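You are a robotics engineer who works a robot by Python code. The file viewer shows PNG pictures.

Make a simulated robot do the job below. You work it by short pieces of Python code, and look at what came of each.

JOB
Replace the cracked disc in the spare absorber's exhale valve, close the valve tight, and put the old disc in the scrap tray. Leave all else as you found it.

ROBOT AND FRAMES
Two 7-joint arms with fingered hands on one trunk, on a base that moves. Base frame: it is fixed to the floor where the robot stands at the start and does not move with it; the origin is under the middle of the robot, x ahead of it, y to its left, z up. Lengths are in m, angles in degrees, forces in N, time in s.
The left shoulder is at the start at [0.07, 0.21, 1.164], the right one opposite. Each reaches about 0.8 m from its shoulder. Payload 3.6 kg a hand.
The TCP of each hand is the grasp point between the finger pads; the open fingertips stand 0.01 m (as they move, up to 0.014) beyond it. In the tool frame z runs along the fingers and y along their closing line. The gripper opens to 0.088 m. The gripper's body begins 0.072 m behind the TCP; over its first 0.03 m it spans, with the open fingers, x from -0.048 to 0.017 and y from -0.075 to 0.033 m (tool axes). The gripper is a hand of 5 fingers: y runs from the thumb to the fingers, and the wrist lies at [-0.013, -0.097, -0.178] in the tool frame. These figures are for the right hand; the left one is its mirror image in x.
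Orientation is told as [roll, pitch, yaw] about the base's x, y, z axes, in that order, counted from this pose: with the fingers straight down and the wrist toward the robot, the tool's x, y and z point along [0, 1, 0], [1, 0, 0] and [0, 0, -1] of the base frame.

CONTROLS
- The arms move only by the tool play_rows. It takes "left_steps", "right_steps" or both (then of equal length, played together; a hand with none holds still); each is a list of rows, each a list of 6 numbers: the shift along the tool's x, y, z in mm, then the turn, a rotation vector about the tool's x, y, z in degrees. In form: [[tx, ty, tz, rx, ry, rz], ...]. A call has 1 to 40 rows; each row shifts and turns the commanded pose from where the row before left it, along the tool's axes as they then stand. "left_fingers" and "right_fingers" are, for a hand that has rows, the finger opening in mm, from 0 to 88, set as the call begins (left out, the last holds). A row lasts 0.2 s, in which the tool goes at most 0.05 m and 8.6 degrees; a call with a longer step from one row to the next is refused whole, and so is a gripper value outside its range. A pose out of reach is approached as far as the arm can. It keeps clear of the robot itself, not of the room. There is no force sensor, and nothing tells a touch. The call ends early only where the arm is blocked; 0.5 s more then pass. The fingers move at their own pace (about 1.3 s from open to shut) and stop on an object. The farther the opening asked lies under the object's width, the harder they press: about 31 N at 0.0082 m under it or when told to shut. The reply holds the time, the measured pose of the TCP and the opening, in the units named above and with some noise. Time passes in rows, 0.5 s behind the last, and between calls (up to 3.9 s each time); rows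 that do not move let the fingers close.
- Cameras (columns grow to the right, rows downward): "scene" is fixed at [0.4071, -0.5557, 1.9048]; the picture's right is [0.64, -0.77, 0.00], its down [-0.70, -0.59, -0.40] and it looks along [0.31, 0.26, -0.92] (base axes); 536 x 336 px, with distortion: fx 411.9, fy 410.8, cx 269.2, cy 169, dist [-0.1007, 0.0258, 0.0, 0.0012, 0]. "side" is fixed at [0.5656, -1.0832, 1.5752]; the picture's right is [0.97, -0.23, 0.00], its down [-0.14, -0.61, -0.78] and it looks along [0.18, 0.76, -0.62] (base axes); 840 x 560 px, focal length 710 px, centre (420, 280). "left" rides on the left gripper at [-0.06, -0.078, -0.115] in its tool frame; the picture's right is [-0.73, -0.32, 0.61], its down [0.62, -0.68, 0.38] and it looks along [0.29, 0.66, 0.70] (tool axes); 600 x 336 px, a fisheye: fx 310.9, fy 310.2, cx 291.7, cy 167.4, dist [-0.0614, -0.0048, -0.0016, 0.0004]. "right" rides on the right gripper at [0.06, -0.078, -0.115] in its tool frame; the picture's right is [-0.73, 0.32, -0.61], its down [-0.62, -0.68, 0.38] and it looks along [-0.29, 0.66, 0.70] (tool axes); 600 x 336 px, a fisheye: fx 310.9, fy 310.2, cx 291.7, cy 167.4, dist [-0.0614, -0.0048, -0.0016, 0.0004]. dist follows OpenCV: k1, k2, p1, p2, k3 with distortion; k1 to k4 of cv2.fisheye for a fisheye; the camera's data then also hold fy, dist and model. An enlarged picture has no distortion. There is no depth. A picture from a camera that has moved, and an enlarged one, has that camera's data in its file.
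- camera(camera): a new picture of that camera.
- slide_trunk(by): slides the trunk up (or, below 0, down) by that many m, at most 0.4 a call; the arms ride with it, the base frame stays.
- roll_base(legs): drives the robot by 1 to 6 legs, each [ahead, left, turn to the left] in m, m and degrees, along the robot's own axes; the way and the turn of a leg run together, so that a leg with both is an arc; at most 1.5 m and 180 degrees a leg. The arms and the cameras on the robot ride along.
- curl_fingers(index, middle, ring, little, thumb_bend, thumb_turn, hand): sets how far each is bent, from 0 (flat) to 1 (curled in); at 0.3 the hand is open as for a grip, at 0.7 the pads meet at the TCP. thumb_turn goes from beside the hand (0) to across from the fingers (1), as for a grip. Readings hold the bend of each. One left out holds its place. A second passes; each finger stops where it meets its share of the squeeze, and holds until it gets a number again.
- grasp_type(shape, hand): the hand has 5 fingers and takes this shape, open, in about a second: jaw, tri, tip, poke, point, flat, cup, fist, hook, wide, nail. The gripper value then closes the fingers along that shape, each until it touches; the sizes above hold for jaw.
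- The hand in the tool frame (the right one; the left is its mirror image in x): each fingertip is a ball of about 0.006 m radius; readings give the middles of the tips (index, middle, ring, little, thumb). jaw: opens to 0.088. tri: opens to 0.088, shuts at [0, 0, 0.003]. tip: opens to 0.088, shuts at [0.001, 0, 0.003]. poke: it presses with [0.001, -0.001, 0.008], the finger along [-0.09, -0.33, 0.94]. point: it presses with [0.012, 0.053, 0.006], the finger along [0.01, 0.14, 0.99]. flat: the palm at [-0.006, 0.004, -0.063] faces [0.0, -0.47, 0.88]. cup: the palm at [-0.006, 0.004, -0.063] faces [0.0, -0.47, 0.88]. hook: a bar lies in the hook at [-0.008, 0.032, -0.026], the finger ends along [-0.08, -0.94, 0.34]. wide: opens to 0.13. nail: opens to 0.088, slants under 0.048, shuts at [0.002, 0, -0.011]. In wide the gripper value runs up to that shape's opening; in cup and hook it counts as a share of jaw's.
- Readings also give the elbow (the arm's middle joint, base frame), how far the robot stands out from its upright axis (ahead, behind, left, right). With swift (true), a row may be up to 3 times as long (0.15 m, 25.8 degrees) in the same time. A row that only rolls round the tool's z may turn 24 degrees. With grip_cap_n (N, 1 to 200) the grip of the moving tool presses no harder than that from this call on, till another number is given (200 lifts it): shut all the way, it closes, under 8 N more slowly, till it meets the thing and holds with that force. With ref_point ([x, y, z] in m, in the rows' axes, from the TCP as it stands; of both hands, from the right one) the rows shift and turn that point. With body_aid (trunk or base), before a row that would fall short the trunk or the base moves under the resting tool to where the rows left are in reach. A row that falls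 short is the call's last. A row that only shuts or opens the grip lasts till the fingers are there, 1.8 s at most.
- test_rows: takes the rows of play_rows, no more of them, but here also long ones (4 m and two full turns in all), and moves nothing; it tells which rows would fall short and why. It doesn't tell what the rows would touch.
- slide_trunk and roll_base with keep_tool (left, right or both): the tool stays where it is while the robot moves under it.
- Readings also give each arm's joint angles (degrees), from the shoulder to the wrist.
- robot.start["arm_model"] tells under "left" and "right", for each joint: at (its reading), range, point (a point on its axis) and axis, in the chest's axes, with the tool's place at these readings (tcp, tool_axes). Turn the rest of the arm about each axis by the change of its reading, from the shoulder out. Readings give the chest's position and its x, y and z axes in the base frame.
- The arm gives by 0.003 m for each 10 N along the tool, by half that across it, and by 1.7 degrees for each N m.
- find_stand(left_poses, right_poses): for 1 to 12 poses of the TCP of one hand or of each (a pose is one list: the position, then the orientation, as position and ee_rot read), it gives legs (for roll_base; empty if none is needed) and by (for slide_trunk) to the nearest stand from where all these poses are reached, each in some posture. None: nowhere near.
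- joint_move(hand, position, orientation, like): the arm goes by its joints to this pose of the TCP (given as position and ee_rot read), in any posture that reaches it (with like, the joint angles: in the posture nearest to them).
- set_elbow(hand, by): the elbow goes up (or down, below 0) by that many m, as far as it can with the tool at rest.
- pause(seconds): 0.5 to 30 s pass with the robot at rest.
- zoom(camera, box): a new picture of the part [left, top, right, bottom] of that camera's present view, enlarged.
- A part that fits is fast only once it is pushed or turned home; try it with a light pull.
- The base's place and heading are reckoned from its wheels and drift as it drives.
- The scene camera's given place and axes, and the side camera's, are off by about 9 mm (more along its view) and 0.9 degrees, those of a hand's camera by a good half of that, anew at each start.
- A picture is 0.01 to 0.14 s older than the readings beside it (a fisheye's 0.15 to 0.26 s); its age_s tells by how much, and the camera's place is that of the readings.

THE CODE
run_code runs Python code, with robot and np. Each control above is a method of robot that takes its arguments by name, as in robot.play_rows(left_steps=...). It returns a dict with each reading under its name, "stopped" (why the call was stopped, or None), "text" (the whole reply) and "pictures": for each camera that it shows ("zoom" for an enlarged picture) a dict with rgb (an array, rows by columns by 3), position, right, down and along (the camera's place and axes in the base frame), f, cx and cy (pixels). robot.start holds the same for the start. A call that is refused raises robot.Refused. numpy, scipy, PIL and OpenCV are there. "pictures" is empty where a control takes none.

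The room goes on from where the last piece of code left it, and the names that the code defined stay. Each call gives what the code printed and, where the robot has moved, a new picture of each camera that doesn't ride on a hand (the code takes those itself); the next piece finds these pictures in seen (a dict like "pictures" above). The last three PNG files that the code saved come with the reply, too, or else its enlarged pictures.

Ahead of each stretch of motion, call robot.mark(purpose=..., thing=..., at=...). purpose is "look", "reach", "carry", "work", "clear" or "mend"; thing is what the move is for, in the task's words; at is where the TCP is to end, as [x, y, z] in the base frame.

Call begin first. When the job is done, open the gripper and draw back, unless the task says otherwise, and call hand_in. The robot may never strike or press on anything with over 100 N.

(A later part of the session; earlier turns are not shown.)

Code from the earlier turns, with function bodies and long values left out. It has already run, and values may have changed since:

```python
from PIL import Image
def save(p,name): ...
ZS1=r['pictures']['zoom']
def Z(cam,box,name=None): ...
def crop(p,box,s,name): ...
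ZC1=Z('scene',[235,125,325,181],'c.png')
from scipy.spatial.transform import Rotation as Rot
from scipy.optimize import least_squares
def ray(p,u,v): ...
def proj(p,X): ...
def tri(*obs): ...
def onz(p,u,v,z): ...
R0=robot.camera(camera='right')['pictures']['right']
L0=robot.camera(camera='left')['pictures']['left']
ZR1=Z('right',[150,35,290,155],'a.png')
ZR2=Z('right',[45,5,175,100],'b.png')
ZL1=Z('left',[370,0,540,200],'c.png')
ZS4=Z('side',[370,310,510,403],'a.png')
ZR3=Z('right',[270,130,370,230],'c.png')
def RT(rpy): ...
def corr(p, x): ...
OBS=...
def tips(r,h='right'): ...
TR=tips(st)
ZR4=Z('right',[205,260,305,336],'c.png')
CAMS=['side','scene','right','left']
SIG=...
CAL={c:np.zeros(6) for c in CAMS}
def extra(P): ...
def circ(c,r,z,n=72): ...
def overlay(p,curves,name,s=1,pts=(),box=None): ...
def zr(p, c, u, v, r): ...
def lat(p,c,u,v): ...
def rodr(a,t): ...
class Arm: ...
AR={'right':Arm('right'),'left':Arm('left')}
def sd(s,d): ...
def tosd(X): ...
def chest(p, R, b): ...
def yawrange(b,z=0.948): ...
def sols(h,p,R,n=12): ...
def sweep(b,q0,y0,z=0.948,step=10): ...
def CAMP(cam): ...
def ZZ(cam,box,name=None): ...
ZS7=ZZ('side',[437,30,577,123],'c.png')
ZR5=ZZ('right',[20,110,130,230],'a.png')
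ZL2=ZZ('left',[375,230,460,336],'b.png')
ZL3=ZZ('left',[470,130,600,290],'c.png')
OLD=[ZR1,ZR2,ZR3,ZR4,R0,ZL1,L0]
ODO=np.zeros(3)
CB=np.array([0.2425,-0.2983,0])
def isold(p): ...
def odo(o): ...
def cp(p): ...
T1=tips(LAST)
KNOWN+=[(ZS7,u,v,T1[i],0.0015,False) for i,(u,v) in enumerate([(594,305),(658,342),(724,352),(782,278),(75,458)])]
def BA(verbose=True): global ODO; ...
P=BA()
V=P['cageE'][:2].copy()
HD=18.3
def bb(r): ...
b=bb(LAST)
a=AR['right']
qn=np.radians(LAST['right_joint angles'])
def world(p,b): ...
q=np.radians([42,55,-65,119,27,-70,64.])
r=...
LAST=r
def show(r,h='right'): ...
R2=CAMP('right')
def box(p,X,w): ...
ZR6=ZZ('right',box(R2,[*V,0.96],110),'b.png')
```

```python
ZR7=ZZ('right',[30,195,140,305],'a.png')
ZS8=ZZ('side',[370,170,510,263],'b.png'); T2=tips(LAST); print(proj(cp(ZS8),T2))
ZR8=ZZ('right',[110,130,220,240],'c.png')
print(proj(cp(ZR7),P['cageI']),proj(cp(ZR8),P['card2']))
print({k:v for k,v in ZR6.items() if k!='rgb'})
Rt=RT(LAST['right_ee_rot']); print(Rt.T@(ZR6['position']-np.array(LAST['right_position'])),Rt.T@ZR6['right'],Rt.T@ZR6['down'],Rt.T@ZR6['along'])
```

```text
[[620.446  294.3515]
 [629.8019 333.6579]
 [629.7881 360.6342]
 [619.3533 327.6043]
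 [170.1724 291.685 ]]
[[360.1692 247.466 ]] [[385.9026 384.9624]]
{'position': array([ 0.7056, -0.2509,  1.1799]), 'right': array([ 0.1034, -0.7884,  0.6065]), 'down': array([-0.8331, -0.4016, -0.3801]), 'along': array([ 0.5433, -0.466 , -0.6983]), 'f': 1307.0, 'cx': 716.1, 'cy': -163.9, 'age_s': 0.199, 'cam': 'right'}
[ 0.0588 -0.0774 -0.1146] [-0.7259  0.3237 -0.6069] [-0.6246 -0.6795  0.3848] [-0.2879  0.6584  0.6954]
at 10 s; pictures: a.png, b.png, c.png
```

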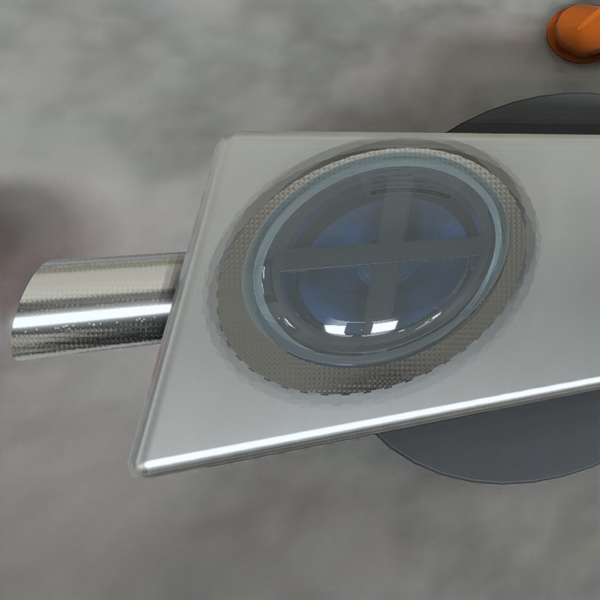

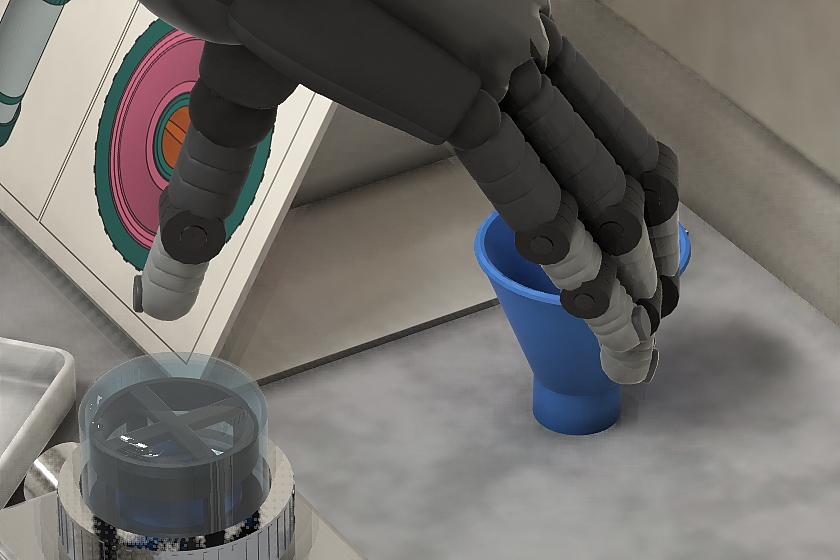

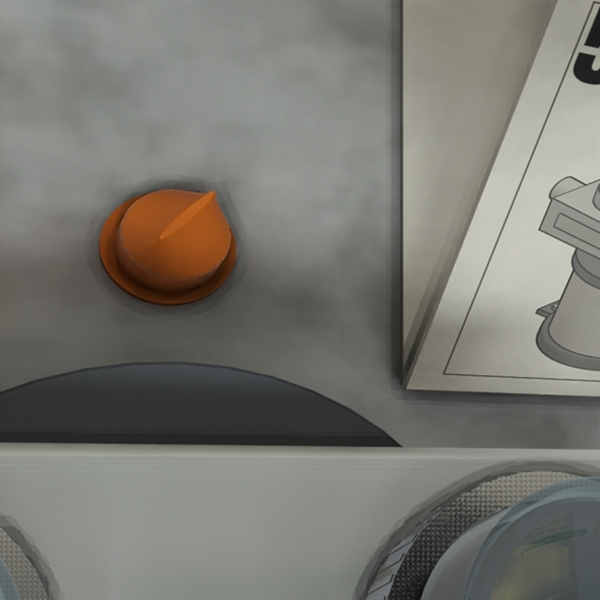

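```python
OBS['cageE']+=[(ZR6,397,249)]; OBS['cageI']+=[(ZR7,386,252)]; OBS['card2']+=[(ZR8,405,388)]
OBS['orange']=[(ZR8,214,192),(ZS1,763,424),(ZC1,349,61),(ZR5,516,236)]
KNOWN+=[(ZS8,170,293,T2[4],0.001,False),(ZS8,628,358,T2[2],0.001,False)]
P=BA()
c=P['cageE']; z=c[2]
overlay(ZR6,[circ(c,0.0302,z-0.019),circ(c,0.0302,z-0.033),circ(c,0.0237,z+0.005),circ(c,0.021,z)],'a.png',2,pts=[c])
overlay(ZS1,[circ(c,0.0302,z-0.019),circ(c,0.0302,z-0.033),circ(c,0.0237,z+0.005),circ(c,0.021,z)],'b.png',2,box=(230,120,560,440))
print(proj(cp(ZR3),(lambda Rz,t:TR@Rz.T+t)(*odo(ODO))))
```

```text
[('cageE', 'right', 2.1), ('cageE', 'left', 1.3), ('cageI', 'right', 2.3), ('cageI', 'right', 1.9), ('knob', 'right', 2.9), ('card1', 'right', 1.4), ('pink', 'left', 1.5), ('I_TL', 'left', 1.9), ('scrapFR', 'scene', 1.6), ('tray1', 'right', 1.9), ('tray1', 'left', 3.6), ('tray3', 'right', 2.2), ('card2', 'right', 1.5), ('orange', 'right', 2.5), ('known', 'scene', 1.4), ('known', 'scene', 1.9), ('known', 'side', 2.1), ('known', 'side', 2.1)]
odo [ 0.1398 -0.5093] -0.409824417324792
side [ 6.3417 -2.1038  0.5038] [ 0.3449 -0.5877  0.3128]
scene [ 3.661   6.6106 17.2998] [-0.8628  0.0608  0.0718]
right [ 3.3169 -2.5151 -4.3546] [-0.1811 -0.1617  0.1743]
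left [3.203  1.8153 0.6798] [-0.0247  0.2771  0.381 ]
cageE [ 0.7604 -0.3367  0.9751] [0.6 0.7 1. ]
cageI [ 0.7294 -0.2379  0.9748] [0.7 0.9 1.1]
knob [0.687  0.0202 0.8225] [1.4 1.8 2. ]
boltR [ 0.7657 -0.3567  0.8082] [0.9 1.5 1.9]
boltL [ 0.7216 -0.2201  0.8081] [1.8 1.5 2.1]
card1 [0.7836 0.0124 0.8056] [1.7 2.  3.2]
pink [ 0.6941 -0.1246  0.8473] [1.4 1.4 2.6]
E_TL [ 0.7132 -0.3227  0.9266] [0.7 1.  1.3]
E_TR [ 0.7295 -0.3763  0.927 ] [0.7 1.2 1.3]
E_BR [ 0.7295 -0.3765  0.9126] [0.8 1.4 1.6]
I_TL [ 0.6815 -0.2245  0.9273] [0.8 1.2 1.3]
I_TR [ 0.6985 -0.2772  0.9277] [0.7 1.1 1.3]
I_BR [ 0.698  -0.2773  0.9127] [0.7 1.1 1.4]
scrapFL [ 0.7581 -0.5636  0.8242] [1.3 1.3 1.8]
scrapFR [ 0.7978 -0.6493  0.8252] [1.5 1.5 2. ]
scrapBL [ 0.8231 -0.5336  0.8251] [1.3 1.5 2.1]
scrapBR [ 0.8646 -0.6175  0.8244] [1.5 1.6 2. ]
tray1 [0.6677 0.0775 0.8165] [1.6 2.  2.2]
tray3 [0.7458 0.0257 0.8195] [1.4 1.8 2. ]
card2 [ 0.8539 -0.3326  0.8058] [0.9 1.  1.7]
orange [ 0.8814 -0.2627  0.8266] [1.  1.  1.7]
[[ 189.4282  165.4052]
 [ 285.4676  239.6462]
 [ 393.6215  313.4755]
 [ 590.2324  353.0987]
 [-192.8567 1184.9238]]
at 10 s; pictures: a.png, b.png
```

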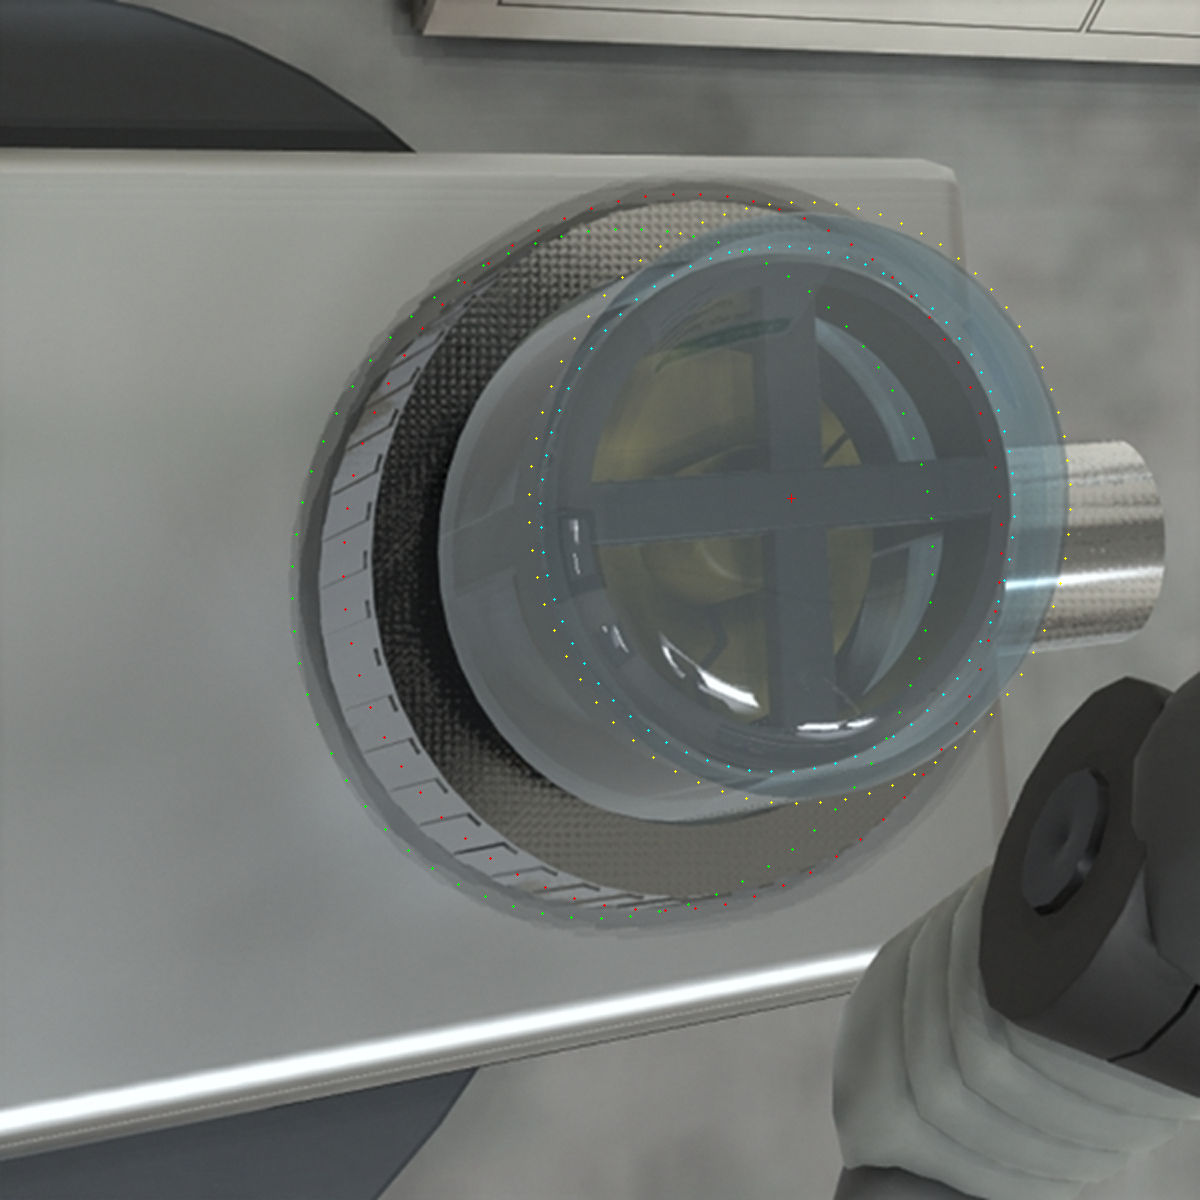

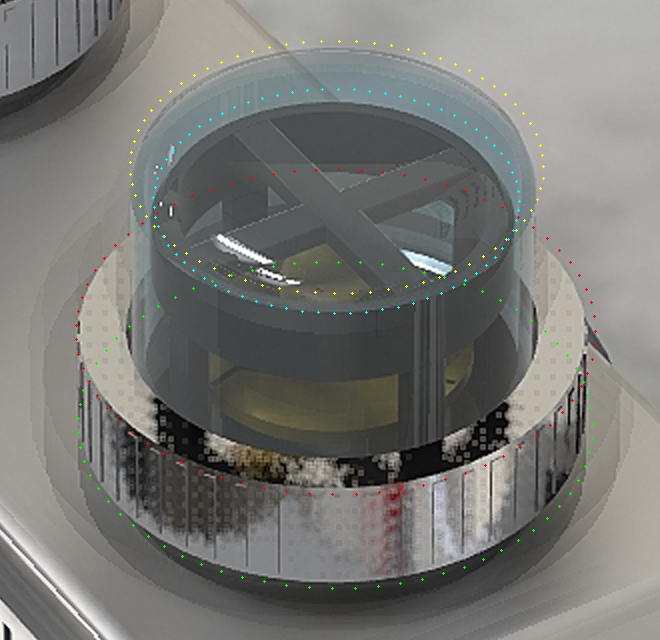

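```python
def cres(p,pts,c,r,z):
    q=cp(p); return np.array([np.linalg.norm(onz(q,u,v,z)[:2]-c[:2])-r for u,v in pts])
topR=np.array([(372,570),(378,660),(398,420),(440,335),(510,260),(600,213),(700,199),(420,755),(478,825),(555,872),(640,895),(730,893),(830,863)])/2
botR=np.array([(319,570),(330,680),(370,775),(440,845),(520,890),(335,470)])/2
o=np.array([230,120])
topS=np.array([(79,325),(90,275),(115,243),(110,410),(170,458),(250,483),(330,489),(420,480),(500,451),(560,405),(586,330),(575,275),(545,238)])/2+o
botS=np.array([(110,502),(170,549),(250,575),(330,582),(420,573),(500,543),(560,495)])/2+o
inR=np.array([(438,560),(452,450),(500,365),(570,305),(455,660),(510,748),(590,803),(690,823)])/2
def f(x): return np.r_[cres(ZR6,topR,x[:2],x[2],x[3]),cres(ZR6,botR,x[:2],x[2],x[4]),cres(ZS1,topS,x[:2],x[2],x[3]),cres(ZS1,botS,x[:2],x[2],x[4])]*1000
s=least_squares(f,[*c[:2],0.03,z-0.019,z-0.033],x_scale=0.001); print(s.x,np.std(s.fun)); RING=s.x.copy()
s=least_squares(lambda x:cres(ZR6,topR,x[:2],0.0298,x[2])*1000,[*c[:2],z-0.019]); print('hand only',s.x,np.std(s.fun))
print('dome r',cres(ZR6,inR,RING[:2],0,RING[3]))
# motion helpers
CMD={}
def pose(r,h): return np.array(r[h+'_position']),RT(r[h+'_ee_rot'])
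CMD['right']=(np.array([V[0]+0.001,V[1]+0.004,1.065]),RT([0,0,HD-35]))
def rows_from(start,wps):
    p,R=start;out=[]
    for p2,R2 in wps:
        out.append([float(v) for v in np.r_[R.T@(np.array(p2)-p)*1000,Rot.from_matrix(R.T@R2).as_rotvec(degrees=True)]]); p,R=np.array(p2),R2
    return out
def tcp_for(c,z,yaw,off=(0,0)):
    R=RT([0,0,yaw]); return np.array([c[0],c[1],z])-R@np.array([off[0],off[1],0]),R
wp=[tcp_for(RING,0.955,HD-55,(-0.0045,0))]+[tcp_for(RING,0.955,HD+y,(-0.0045,0)) for y in range(-40,141,15)]
t=robot.test_rows(right_steps=rows_from(CMD['right'],wp)); print(t['text'])
```

```text
[ 0.7602 -0.3378  0.0296  0.9572  0.9432] 0.4370501191494587
hand only [ 0.761  -0.3383  0.9558] 0.21127152235233726
dome r [0.0239 0.0243 0.0242 0.0239 0.024  0.0238 0.0235 0.0233]
every row is in reach
right fingertips at the last pose, as now bent (base frame): [[0.711, -0.329, 0.953], [0.715, -0.316, 0.952], [0.721, -0.303, 0.955], [0.727, -0.291, 0.971], [0.805, -0.361, 0.954]]
at 10 s; pictures: scene, side
```

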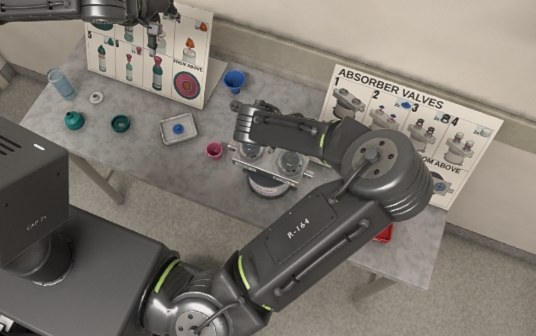

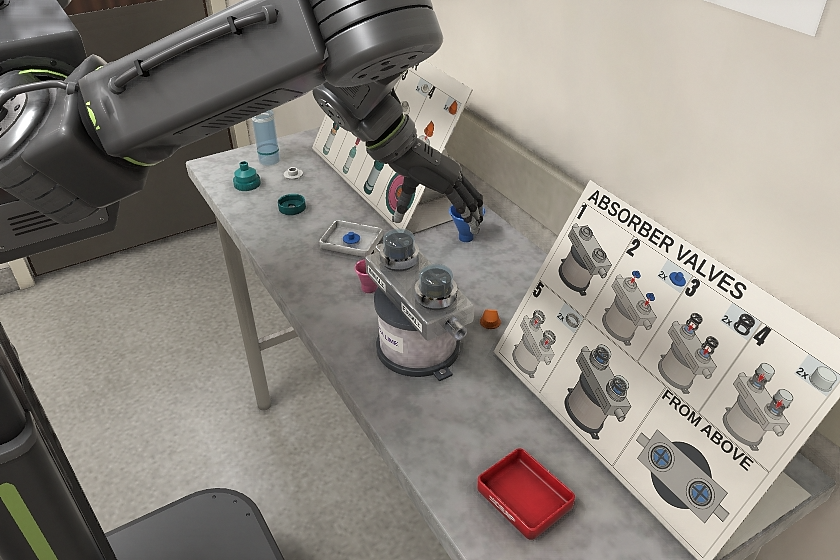

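```python
from scipy.spatial.transform import Slerp
def seg(a,b,step=0.03,ang=8.0,n=None,ease=True):
    (p,R),(p2,R2)=a,b
    d=np.linalg.norm(p2-p); rv=Rot.from_matrix(R.T@R2).as_rotvec(); an=np.degrees(np.linalg.norm(rv))
    k=1.35 if ease else 1.0
    n=n or max(1,int(np.ceil(k*max(d/step,an/ang)-1e-9)))
    ts=np.arange(1,n+1)/n
    if ease: ts=0.4*ts+0.6*(3*ts**2-2*ts**3)
    return [(p+(p2-p)*t,R@Rot.from_rotvec(rv*t).as_matrix()) for t in ts]
def play(h,wps,fingers=None,**kw):
    global LAST
    rows=rows_from(CMD[h],wps); args={h+'_steps':rows}
    if fingers is not None: args[h+'_fingers']=fingers
    r=robot.play_rows(**args,**kw); LAST=r; CMD[h]=(np.array(wps[-1][0]),wps[-1][1])
    p,R=pose(r,h)
    print('t',r['clock'],'stopped',r['stopped'],'pos',p,'rot',r[h+'_ee_rot'],'open',r[h+'_opening'],'err mm',((p-CMD[h][0])*1000).round(1),'deg',Rot.from_matrix(R@CMD[h][1].T).as_rotvec(degrees=True).round(1))
    if 'short' in r['text'] or r['stopped']: print(r['text'])
    return r
def hold(h,fingers,n=1,**kw): return play(h,[CMD[h]]*n,fingers,**kw)
VC=np.array([0.7604,-0.3379]); OFF=(-0.0045,0)
mid=tcp_for(VC,1.0,HD-53,OFF); end=tcp_for(VC,0.9565,HD-55,OFF)
wp=seg(CMD['right'],mid,ease=False)+seg(mid,end,step=0.018,ease=False)
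r=play('right',wp,80); show(r)
R3=CAMP('right'); ZR9=ZZ('right',box(R3,[*VC,0.96],190),'a.png')
overlay(ZR9,[circ(VC,0.0298,0.957),circ(VC,0.0298,0.943)],'a.png',2,pts=tips(r))
ZS9=ZZ('side',[370,230,510,323],'b.png')
```

```text
t 12.1 stopped None pos [ 0.7645 -0.3358  0.957 ] rot [-0.3, 0.1, -36.4] open 0.0802 err mm [ 1.4 -1.5  0.5] deg [-0.2  0.3  0.3]
{'clock': 12.1, 'stopped': None, 'right_position': [0.7645, -0.3358, 0.957], 'right_ee_rot': [-0.3, 0.1, -36.4], 'right_opening': 0.0802, 'right_joint angles': [104.8, 27.1, -138.1, 112.7, 61.7, -77.0, 148.2], 'right_bend': [0.33, 0.33, 0.34, 0.34, 0.34, 0.98], 'right_fingertips': [[0.0045, 0.0461, 0.0041], [-0.0092, 0.0473, 0.0036], [-0.0226, 0.046, 0.0005], [-0.0359, 0.0449, -0.0135], [-0.0004, -0.0465, 0.0024]], 'chest position': [0.249, -0.2935, 1.2846]}
at 12 s; pictures: scene, side, a.png, b.png
```

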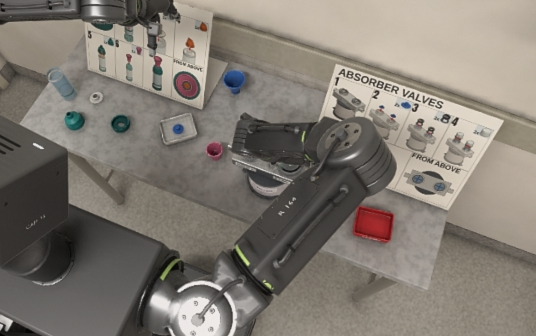

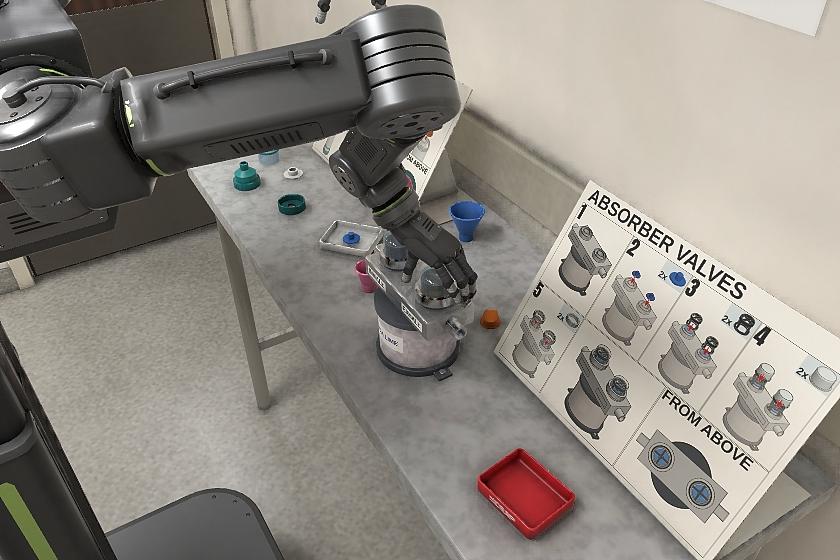

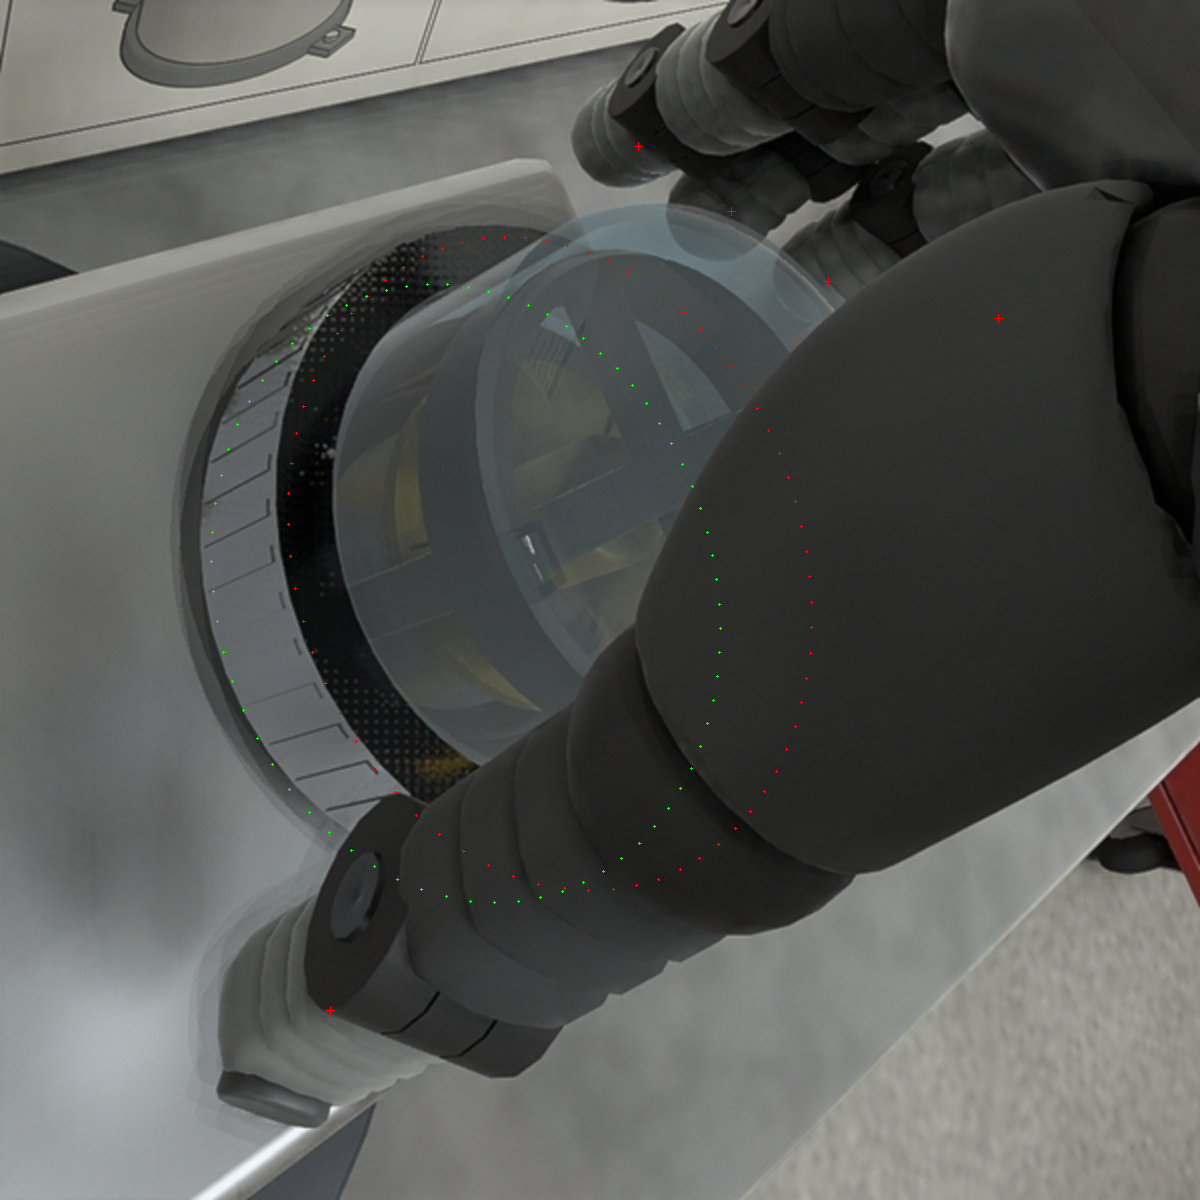

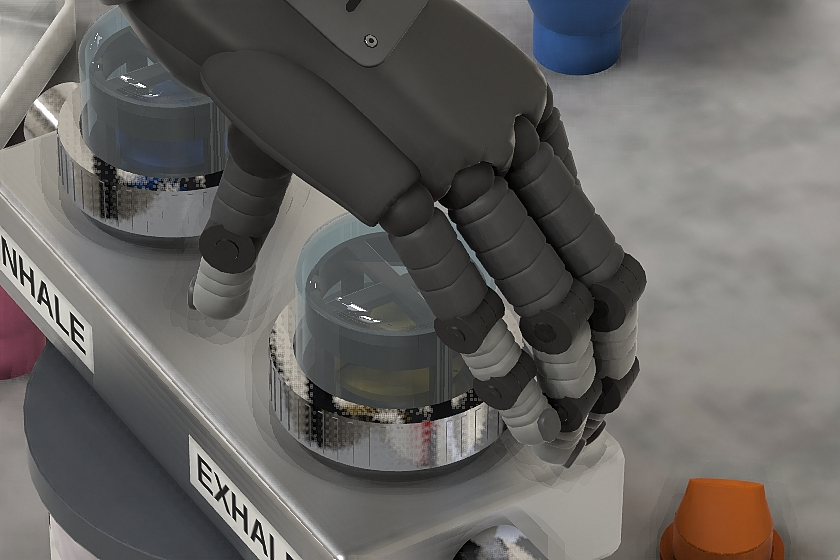

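```python
for i in range(4):
    rr=robot.camera(camera='right'); print(rr['pictures']['right']['position'],rr['pictures']['right']['along'],rr.get('right_position'))
print(rr.keys(), ZR9['f'])
top9=np.array([(277,500),(283,430),(305,350),(350,285),(420,238),(490,225),(560,232),(285,600),(310,675),(350,745),(385,790)])/2
bot9=np.array([(202,540),(210,465),(238,385),(210,630),(235,710),(280,785),(320,825)])/2
s=least_squares(lambda x:np.r_[cres(ZR9,top9,x[:2],0.0298,x[2]),cres(ZR9,bot9,x[:2],0.0298,x[2]-0.014)]*1000,[*VC,0.957]); print('hand only',s.x,np.std(s.fun))
p,R=pose(LAST,'right'); print('ring in tool',R.T@(s.x-p))
print(proj(cp(ZS9),tips(LAST)))
```

```text
[ 0.7376 -0.24    1.0718] [ 0.3533 -0.6245 -0.6966] None
[ 0.7376 -0.24    1.0718] [ 0.3533 -0.6245 -0.6966] None
[ 0.7376 -0.24    1.0718] [ 0.3533 -0.6245 -0.6966] None
[ 0.7376 -0.24    1.0718] [ 0.3533 -0.6245 -0.6966] None
dict_keys(['stopped', 'text', 'taken', 'pictures']) 832.4
hand only [ 0.7611 -0.3362  0.9583] 0.17946464084820565
ring in tool [-0.0023 -0.0025 -0.0012]
[[606.2702 385.986 ]
 [590.8905 420.4606]
 [565.5966 443.3359]
 [542.0692 429.0628]
 [230.6496 297.6424]]
at 12 s; pictures: none, as the robot has not moved
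```

```python
BIAS=np.array([-0.0010,0.0010,0])
def rp(z,yr,off=None,c=None):
    p,R=tcp_for(VC if c is None else c,z,HD+yr,OFF if off is None else off); return p+BIAS,R
g=rp(0.9548,-55)
r=play('right',[g,g,g,g],0); show(r)
def look(name='a.png',X=None,w=190,s=1):
    pr=CAMP('right'); z=ZZ('right',box(pr,X if X is not None else [*VC,0.96],w)); crop(z,(0,0,600,600),s,name); z['r']=LAST; return z
ZR10=look(); ZS10=ZZ('side',[370,230,510,323],'b.png')
```

```text
t 13.5 stopped None pos [ 0.7634 -0.3342  0.9557] rot [-0.3, 0.1, -36.4] open 0.056 err mm [ 1.3 -0.9  0.9] deg [-0.2  0.3  0.3]
{'clock': 13.5, 'stopped': None, 'right_position': [0.7634, -0.3342, 0.9557], 'right_ee_rot': [-0.3, 0.1, -36.4], 'right_opening': 0.056, 'right_joint angles': [104.5, 26.9, -138.0, 112.5, 61.6, -77.0, 148.4], 'right_bend': [0.46, 0.44, 0.5, 0.49, 0.45, 0.99], 'right_fingertips': [[0.0059, 0.0321, 0.004], [-0.0086, 0.0343, 0.0042], [-0.0226, 0.0281, -0.0006], [-0.035, 0.0287, -0.0092], [-0.0002, -0.0346, 0.0021]], 'chest position': [0.2494, -0.2938, 1.2846]}
at 14 s; pictures: scene, side, a.png, b.png
```

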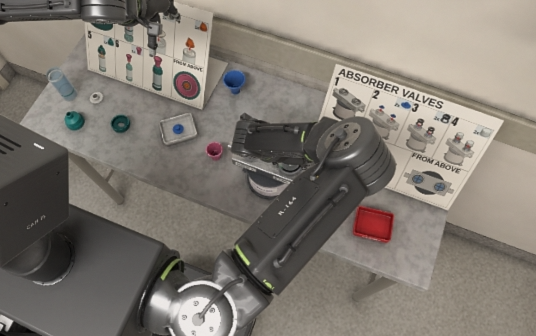

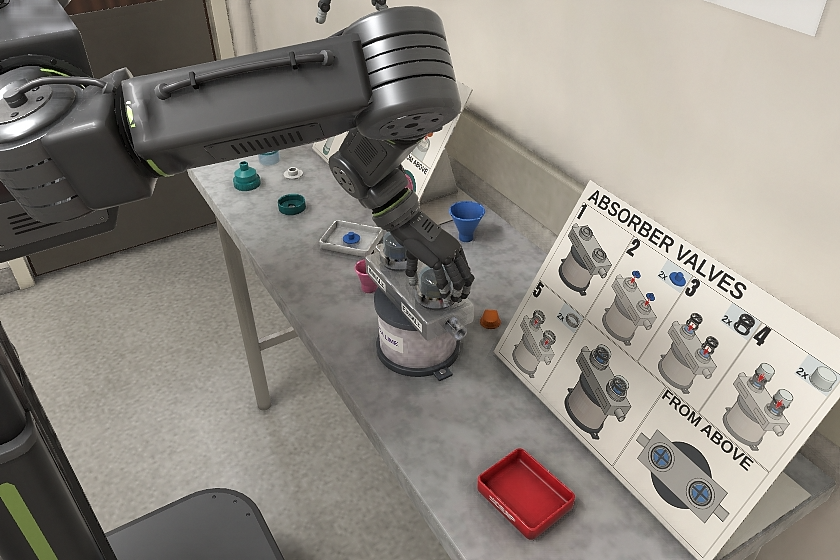

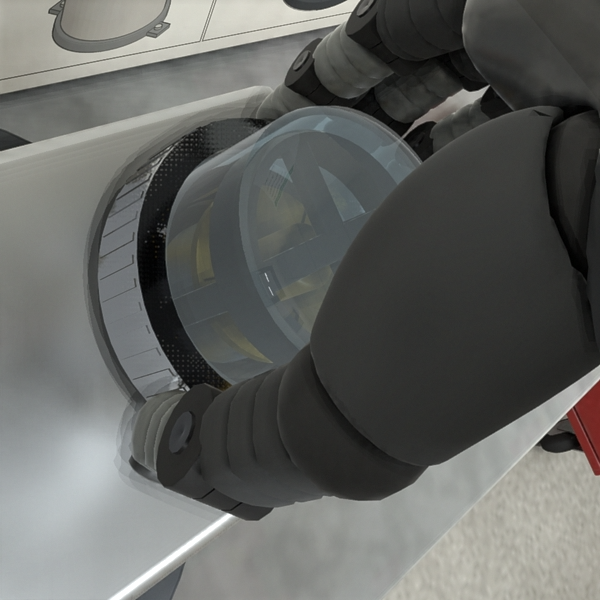

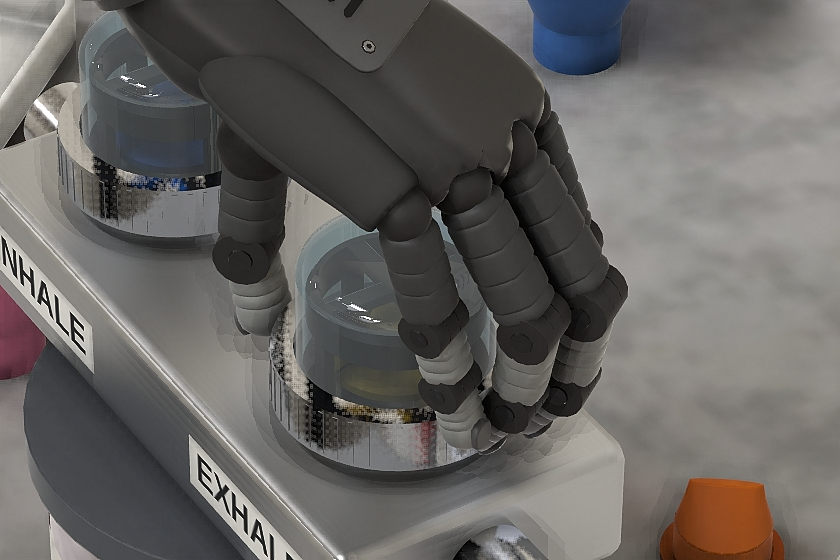

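```python
def turn_wps(h,ang,dz=0.0,off=(-0.0056,-0.0003),step=8.0,shift=(0,0)):
    p,R=CMD[h]; c=p+R@np.array([off[0],off[1],0]); n=int(np.ceil(abs(ang)/step))+1
    w=np.ones(n); w[0]=w[-1]=0.5; ts=np.cumsum(w)/w.sum(); out=[]
    for t in ts:
        Rz=rodr([0,0,1],np.radians(ang*t)); out.append((c+Rz@(p-c)+np.array([shift[0],shift[1],dz])*t,Rz@R))
    return out
robot.mark(purpose='work',thing='unscrew exhale valve ring',at=[0.757,-0.342,0.956])
r=play('right',turn_wps('right',180,0.001)); show(r)
ZR11=look(); ZS11=ZZ('side',[370,230,510,323],'b.png'); ZC11=ZZ('scene',[235,125,325,181],'c.png')
```

```text
t 18.8 stopped None pos [ 0.757  -0.3423  0.9558] rot [-0.3, 0.1, 143.1] open 0.0399 err mm [ 2.1 -0.4  0. ] deg [ 0.2 -0.3 -0.2]
{'clock': 18.8, 'stopped': None, 'right_position': [0.757, -0.3423, 0.9558], 'right_ee_rot': [-0.3, 0.1, 143.1], 'right_opening': 0.0399, 'right_joint angles': [87.2, 46.2, -112.7, 82.9, 130.9, -68.8, -104.0], 'right_bend': [0.49, 0.46, 0.5, 0.52, 0.55, 1.0], 'right_fingertips': [[0.005, 0.0304, 0.0034], [-0.0098, 0.0323, 0.0031], [-0.0226, 0.0281, -0.0006], [-0.0363, 0.0276, -0.0113], [0.0002, -0.0316, 0.0018]], 'chest position': [0.252, -0.2951, 1.2799]}
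at 19 s; pictures: scene, side, a.png, b.png, c.png
```

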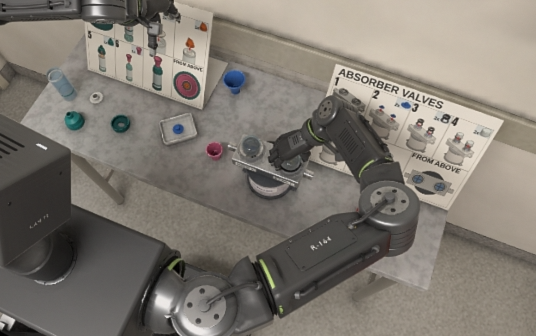

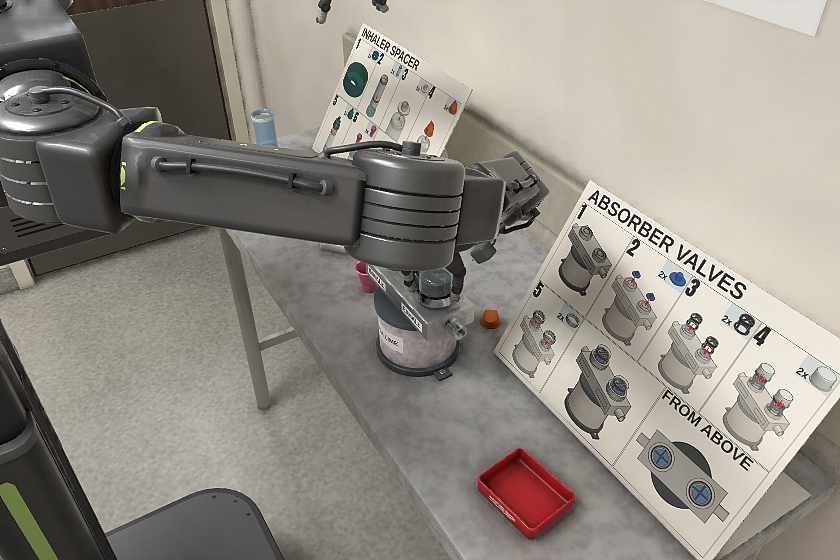

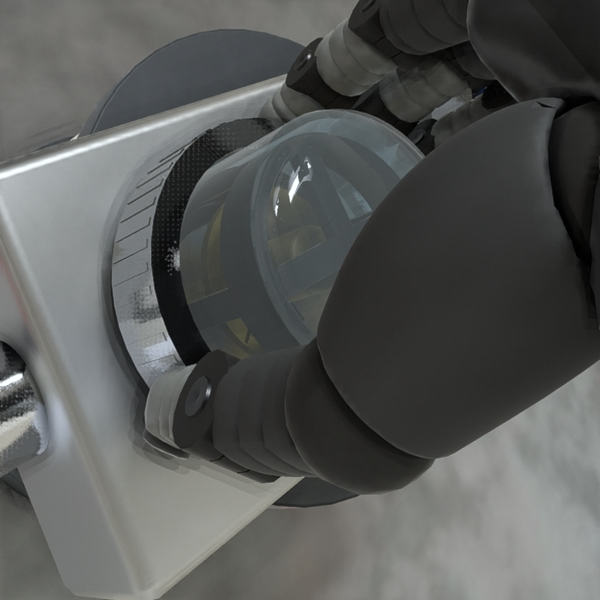

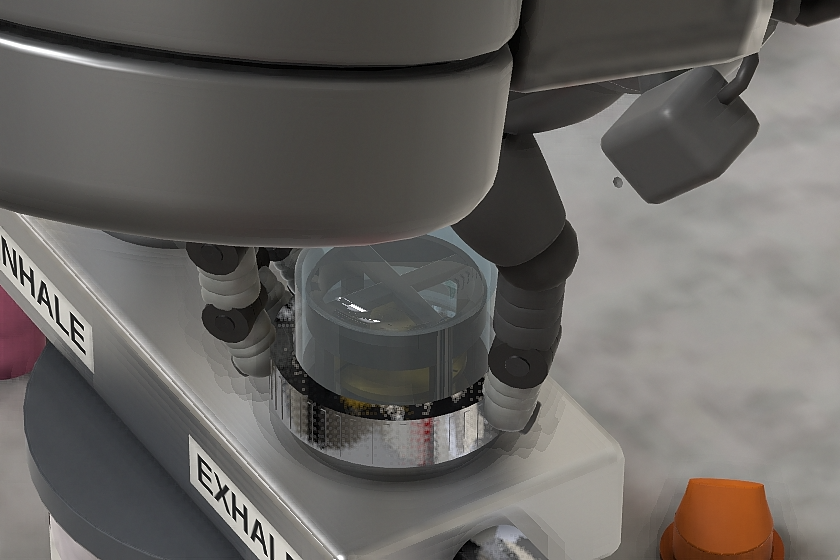

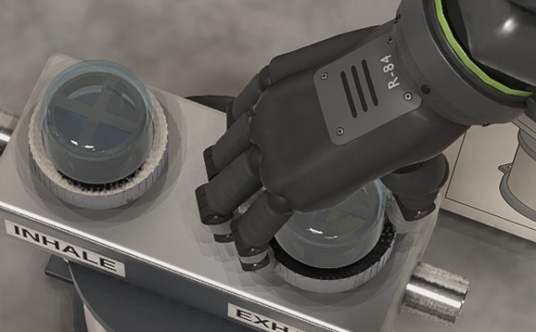

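```python
def side_by(ps,bx,s,name):
    ims=[Image.fromarray(p['rgb']).crop(bx).resize(((bx[2]-bx[0])*s,(bx[3]-bx[1])*s),Image.BICUBIC) for p in ps]
    Image.fromarray(np.concatenate([np.array(i) for i in ims],1)).save(name)
side_by([ZS9,ZS11],(300,350,460,500),4,'a.png')
side_by([ZR10,ZR11],(70,90,290,450),3,'b.png')
for p in (ZS9,ZS10,ZS11): print(p['rgb'][455:485,372:384].mean((1,2)).round())
top11=np.array([(151,250),(156,205),(172,163),(200,132),(240,118),(155,295),(168,335),(183,360)])
top10=np.array([(137,250),(142,205),(160,165),(190,133),(235,119),(141,295),(155,335),(178,375)])
for z,tp in((ZR10,top10),(ZR11,top11)):
    s=least_squares(lambda x:cres(z,tp,x[:2],0.0298,x[2])*1000,[*VC,0.957]); p,R=pose(z['r'],'right'); print(s.x,R.T@(s.x-p),np.std(s.fun))
```

```text
[120. 120. 122. 122. 121. 121. 121. 121. 121. 121. 122. 122. 121. 122.
 128.  74.  51.  54.  50.  46.  44.  44.  44.  42.  44.  44.  53.  54.
  52.  54.]
[122. 121. 121. 121. 121. 121. 121. 121. 121. 121. 121. 122. 121. 122.
 129.  75.  51.  54.  50.  46.  44.  44.  44.  42.  43.  44.  54.  55.
  54.  56.]
[121. 121. 123. 123. 121. 122. 122. 122. 122. 124. 127. 123.  68.  72.
  67.  63.  59.  57.  52.  48.  44.  48.  46.  46.  45.  45.  56.  58.
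  59.  60.]
[ 0.7621 -0.3391  0.9535] [-0.0047  0.0018  0.0022] 0.08426059090184093
[ 0.7591 -0.3355  0.9555] [-0.0067  0.0024  0.0004] 0.1734983262651761
at 19 s; pictures: a.png, b.png
```

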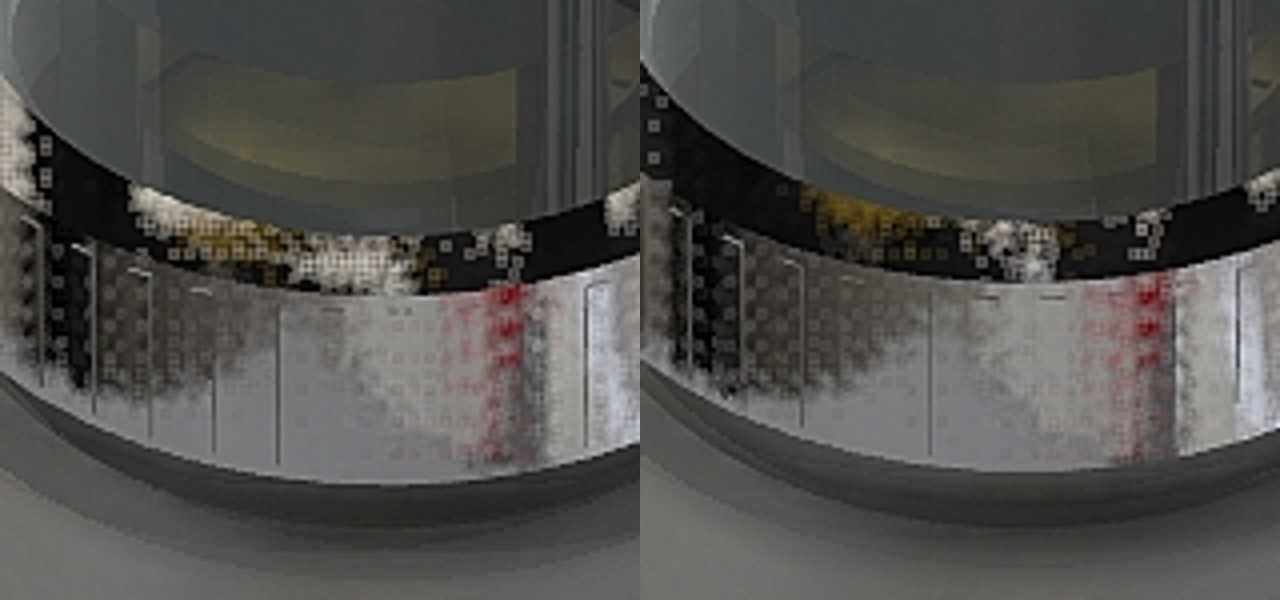

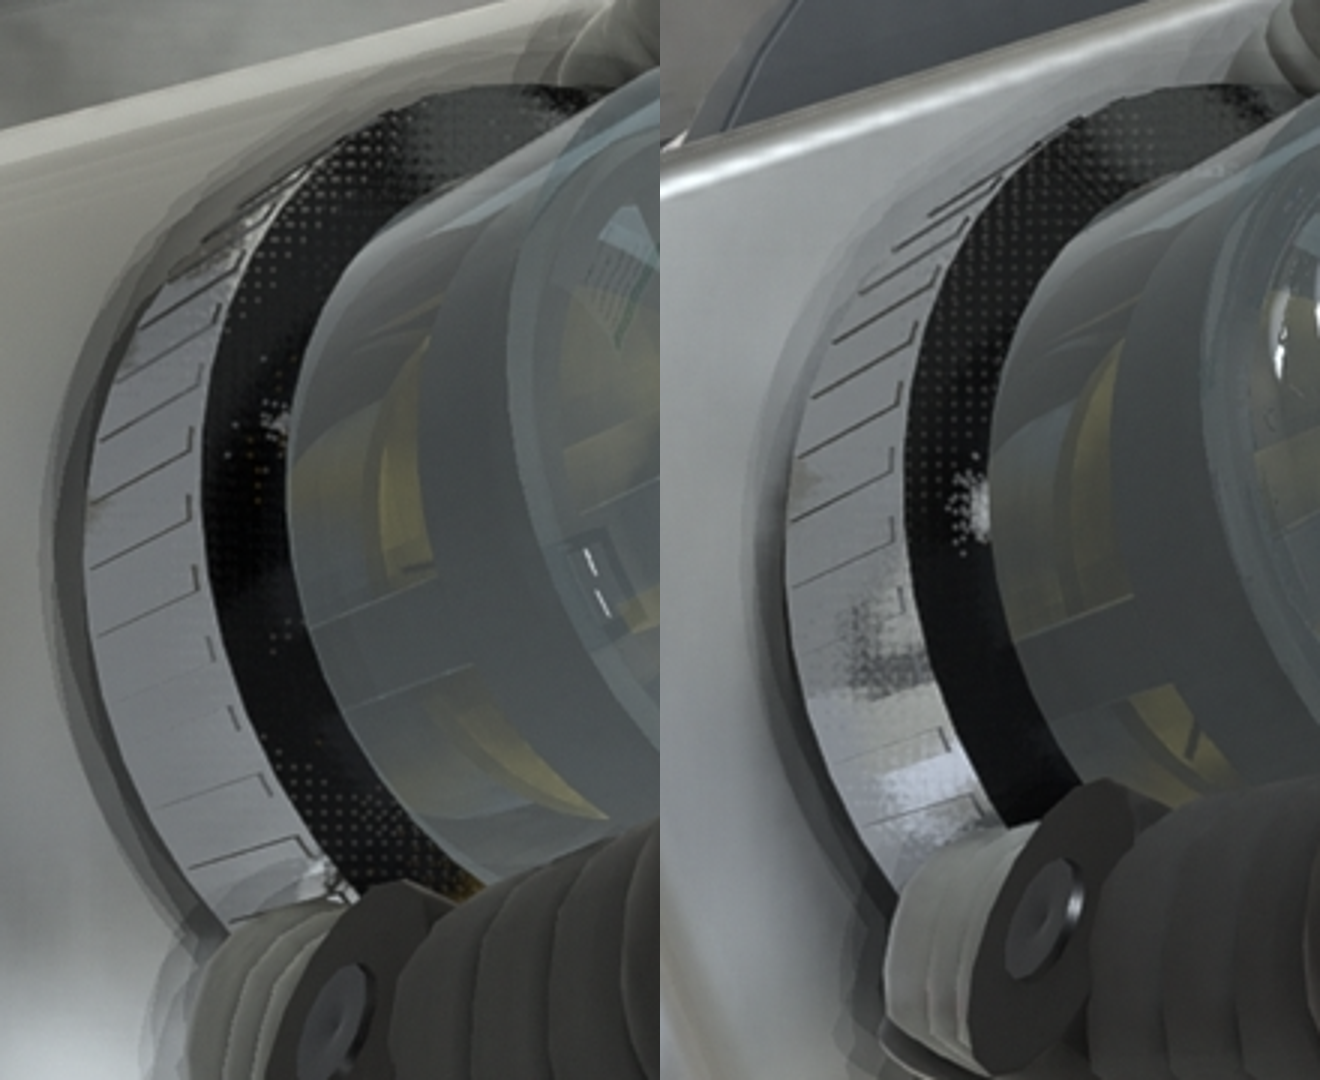

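```python
def ringrise(name='b.png'):
    z=ZZ('side',[370,230,510,323]); side_by([ZS9,z],(260,300,530,500),2,name); print(z['rgb'][440:476,372:384].mean((1,2)).round()); return z
def regrip(ang,dz,op=78):
    play('right',[CMD['right']]*2+turn_wps('right',ang,dz,step=8.5),op)
    r=hold('right',0,3); print(r['right_fingertips'])
regrip(-180,-0.0008)
r=play('right',turn_wps('right',180,0.0028,step=8.5)); print(r['right_fingertips'])
ZR12=look(); ZS12=ringrise()
```

```text
t 25.5 stopped None pos [ 0.7623 -0.3338  0.9539] rot [0.3, 0.0, -36.5] open 0.0786 err mm [ 0.2 -0.5 -1.1] deg [ 0.2 -0.2  0.2]
t 27.6 stopped None pos [ 0.7619 -0.3335  0.9534] rot [0.2, 0.1, -36.5] open 0.0424 err mm [-0.2 -0.2 -1.6] deg [ 0.2 -0.   0.2]
[[0.0048, 0.0314, 0.003], [-0.0104, 0.0332, 0.0035], [-0.0239, 0.0281, -0.0001], [-0.0347, 0.0266, -0.0104], [0.0024, -0.0296, 0.0028]]
t 32.7 stopped None pos [ 0.7586 -0.343   0.9553] rot [-0.5, -0.1, 143.1] open 0.0398 err mm [ 3.7 -1.1 -2.5] deg [ 0.5 -0.2 -0.2]
[[0.0038, 0.03, 0.0035], [-0.0117, 0.0319, 0.0024], [-0.0239, 0.0281, -0.0001], [-0.036, 0.0273, -0.0109], [0.0013, -0.0299, 0.0023]]
[119. 122. 122. 124. 123. 123. 120. 122. 122. 124. 124. 124. 124. 125.
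 123. 123. 123. 125. 124. 124. 123. 123. 125. 120. 124.  97.  82.  83.
  77.  70.  64.  60.  57.  52.  47.  49.]
at 33 s; pictures: scene, side, a.png, b.png
```

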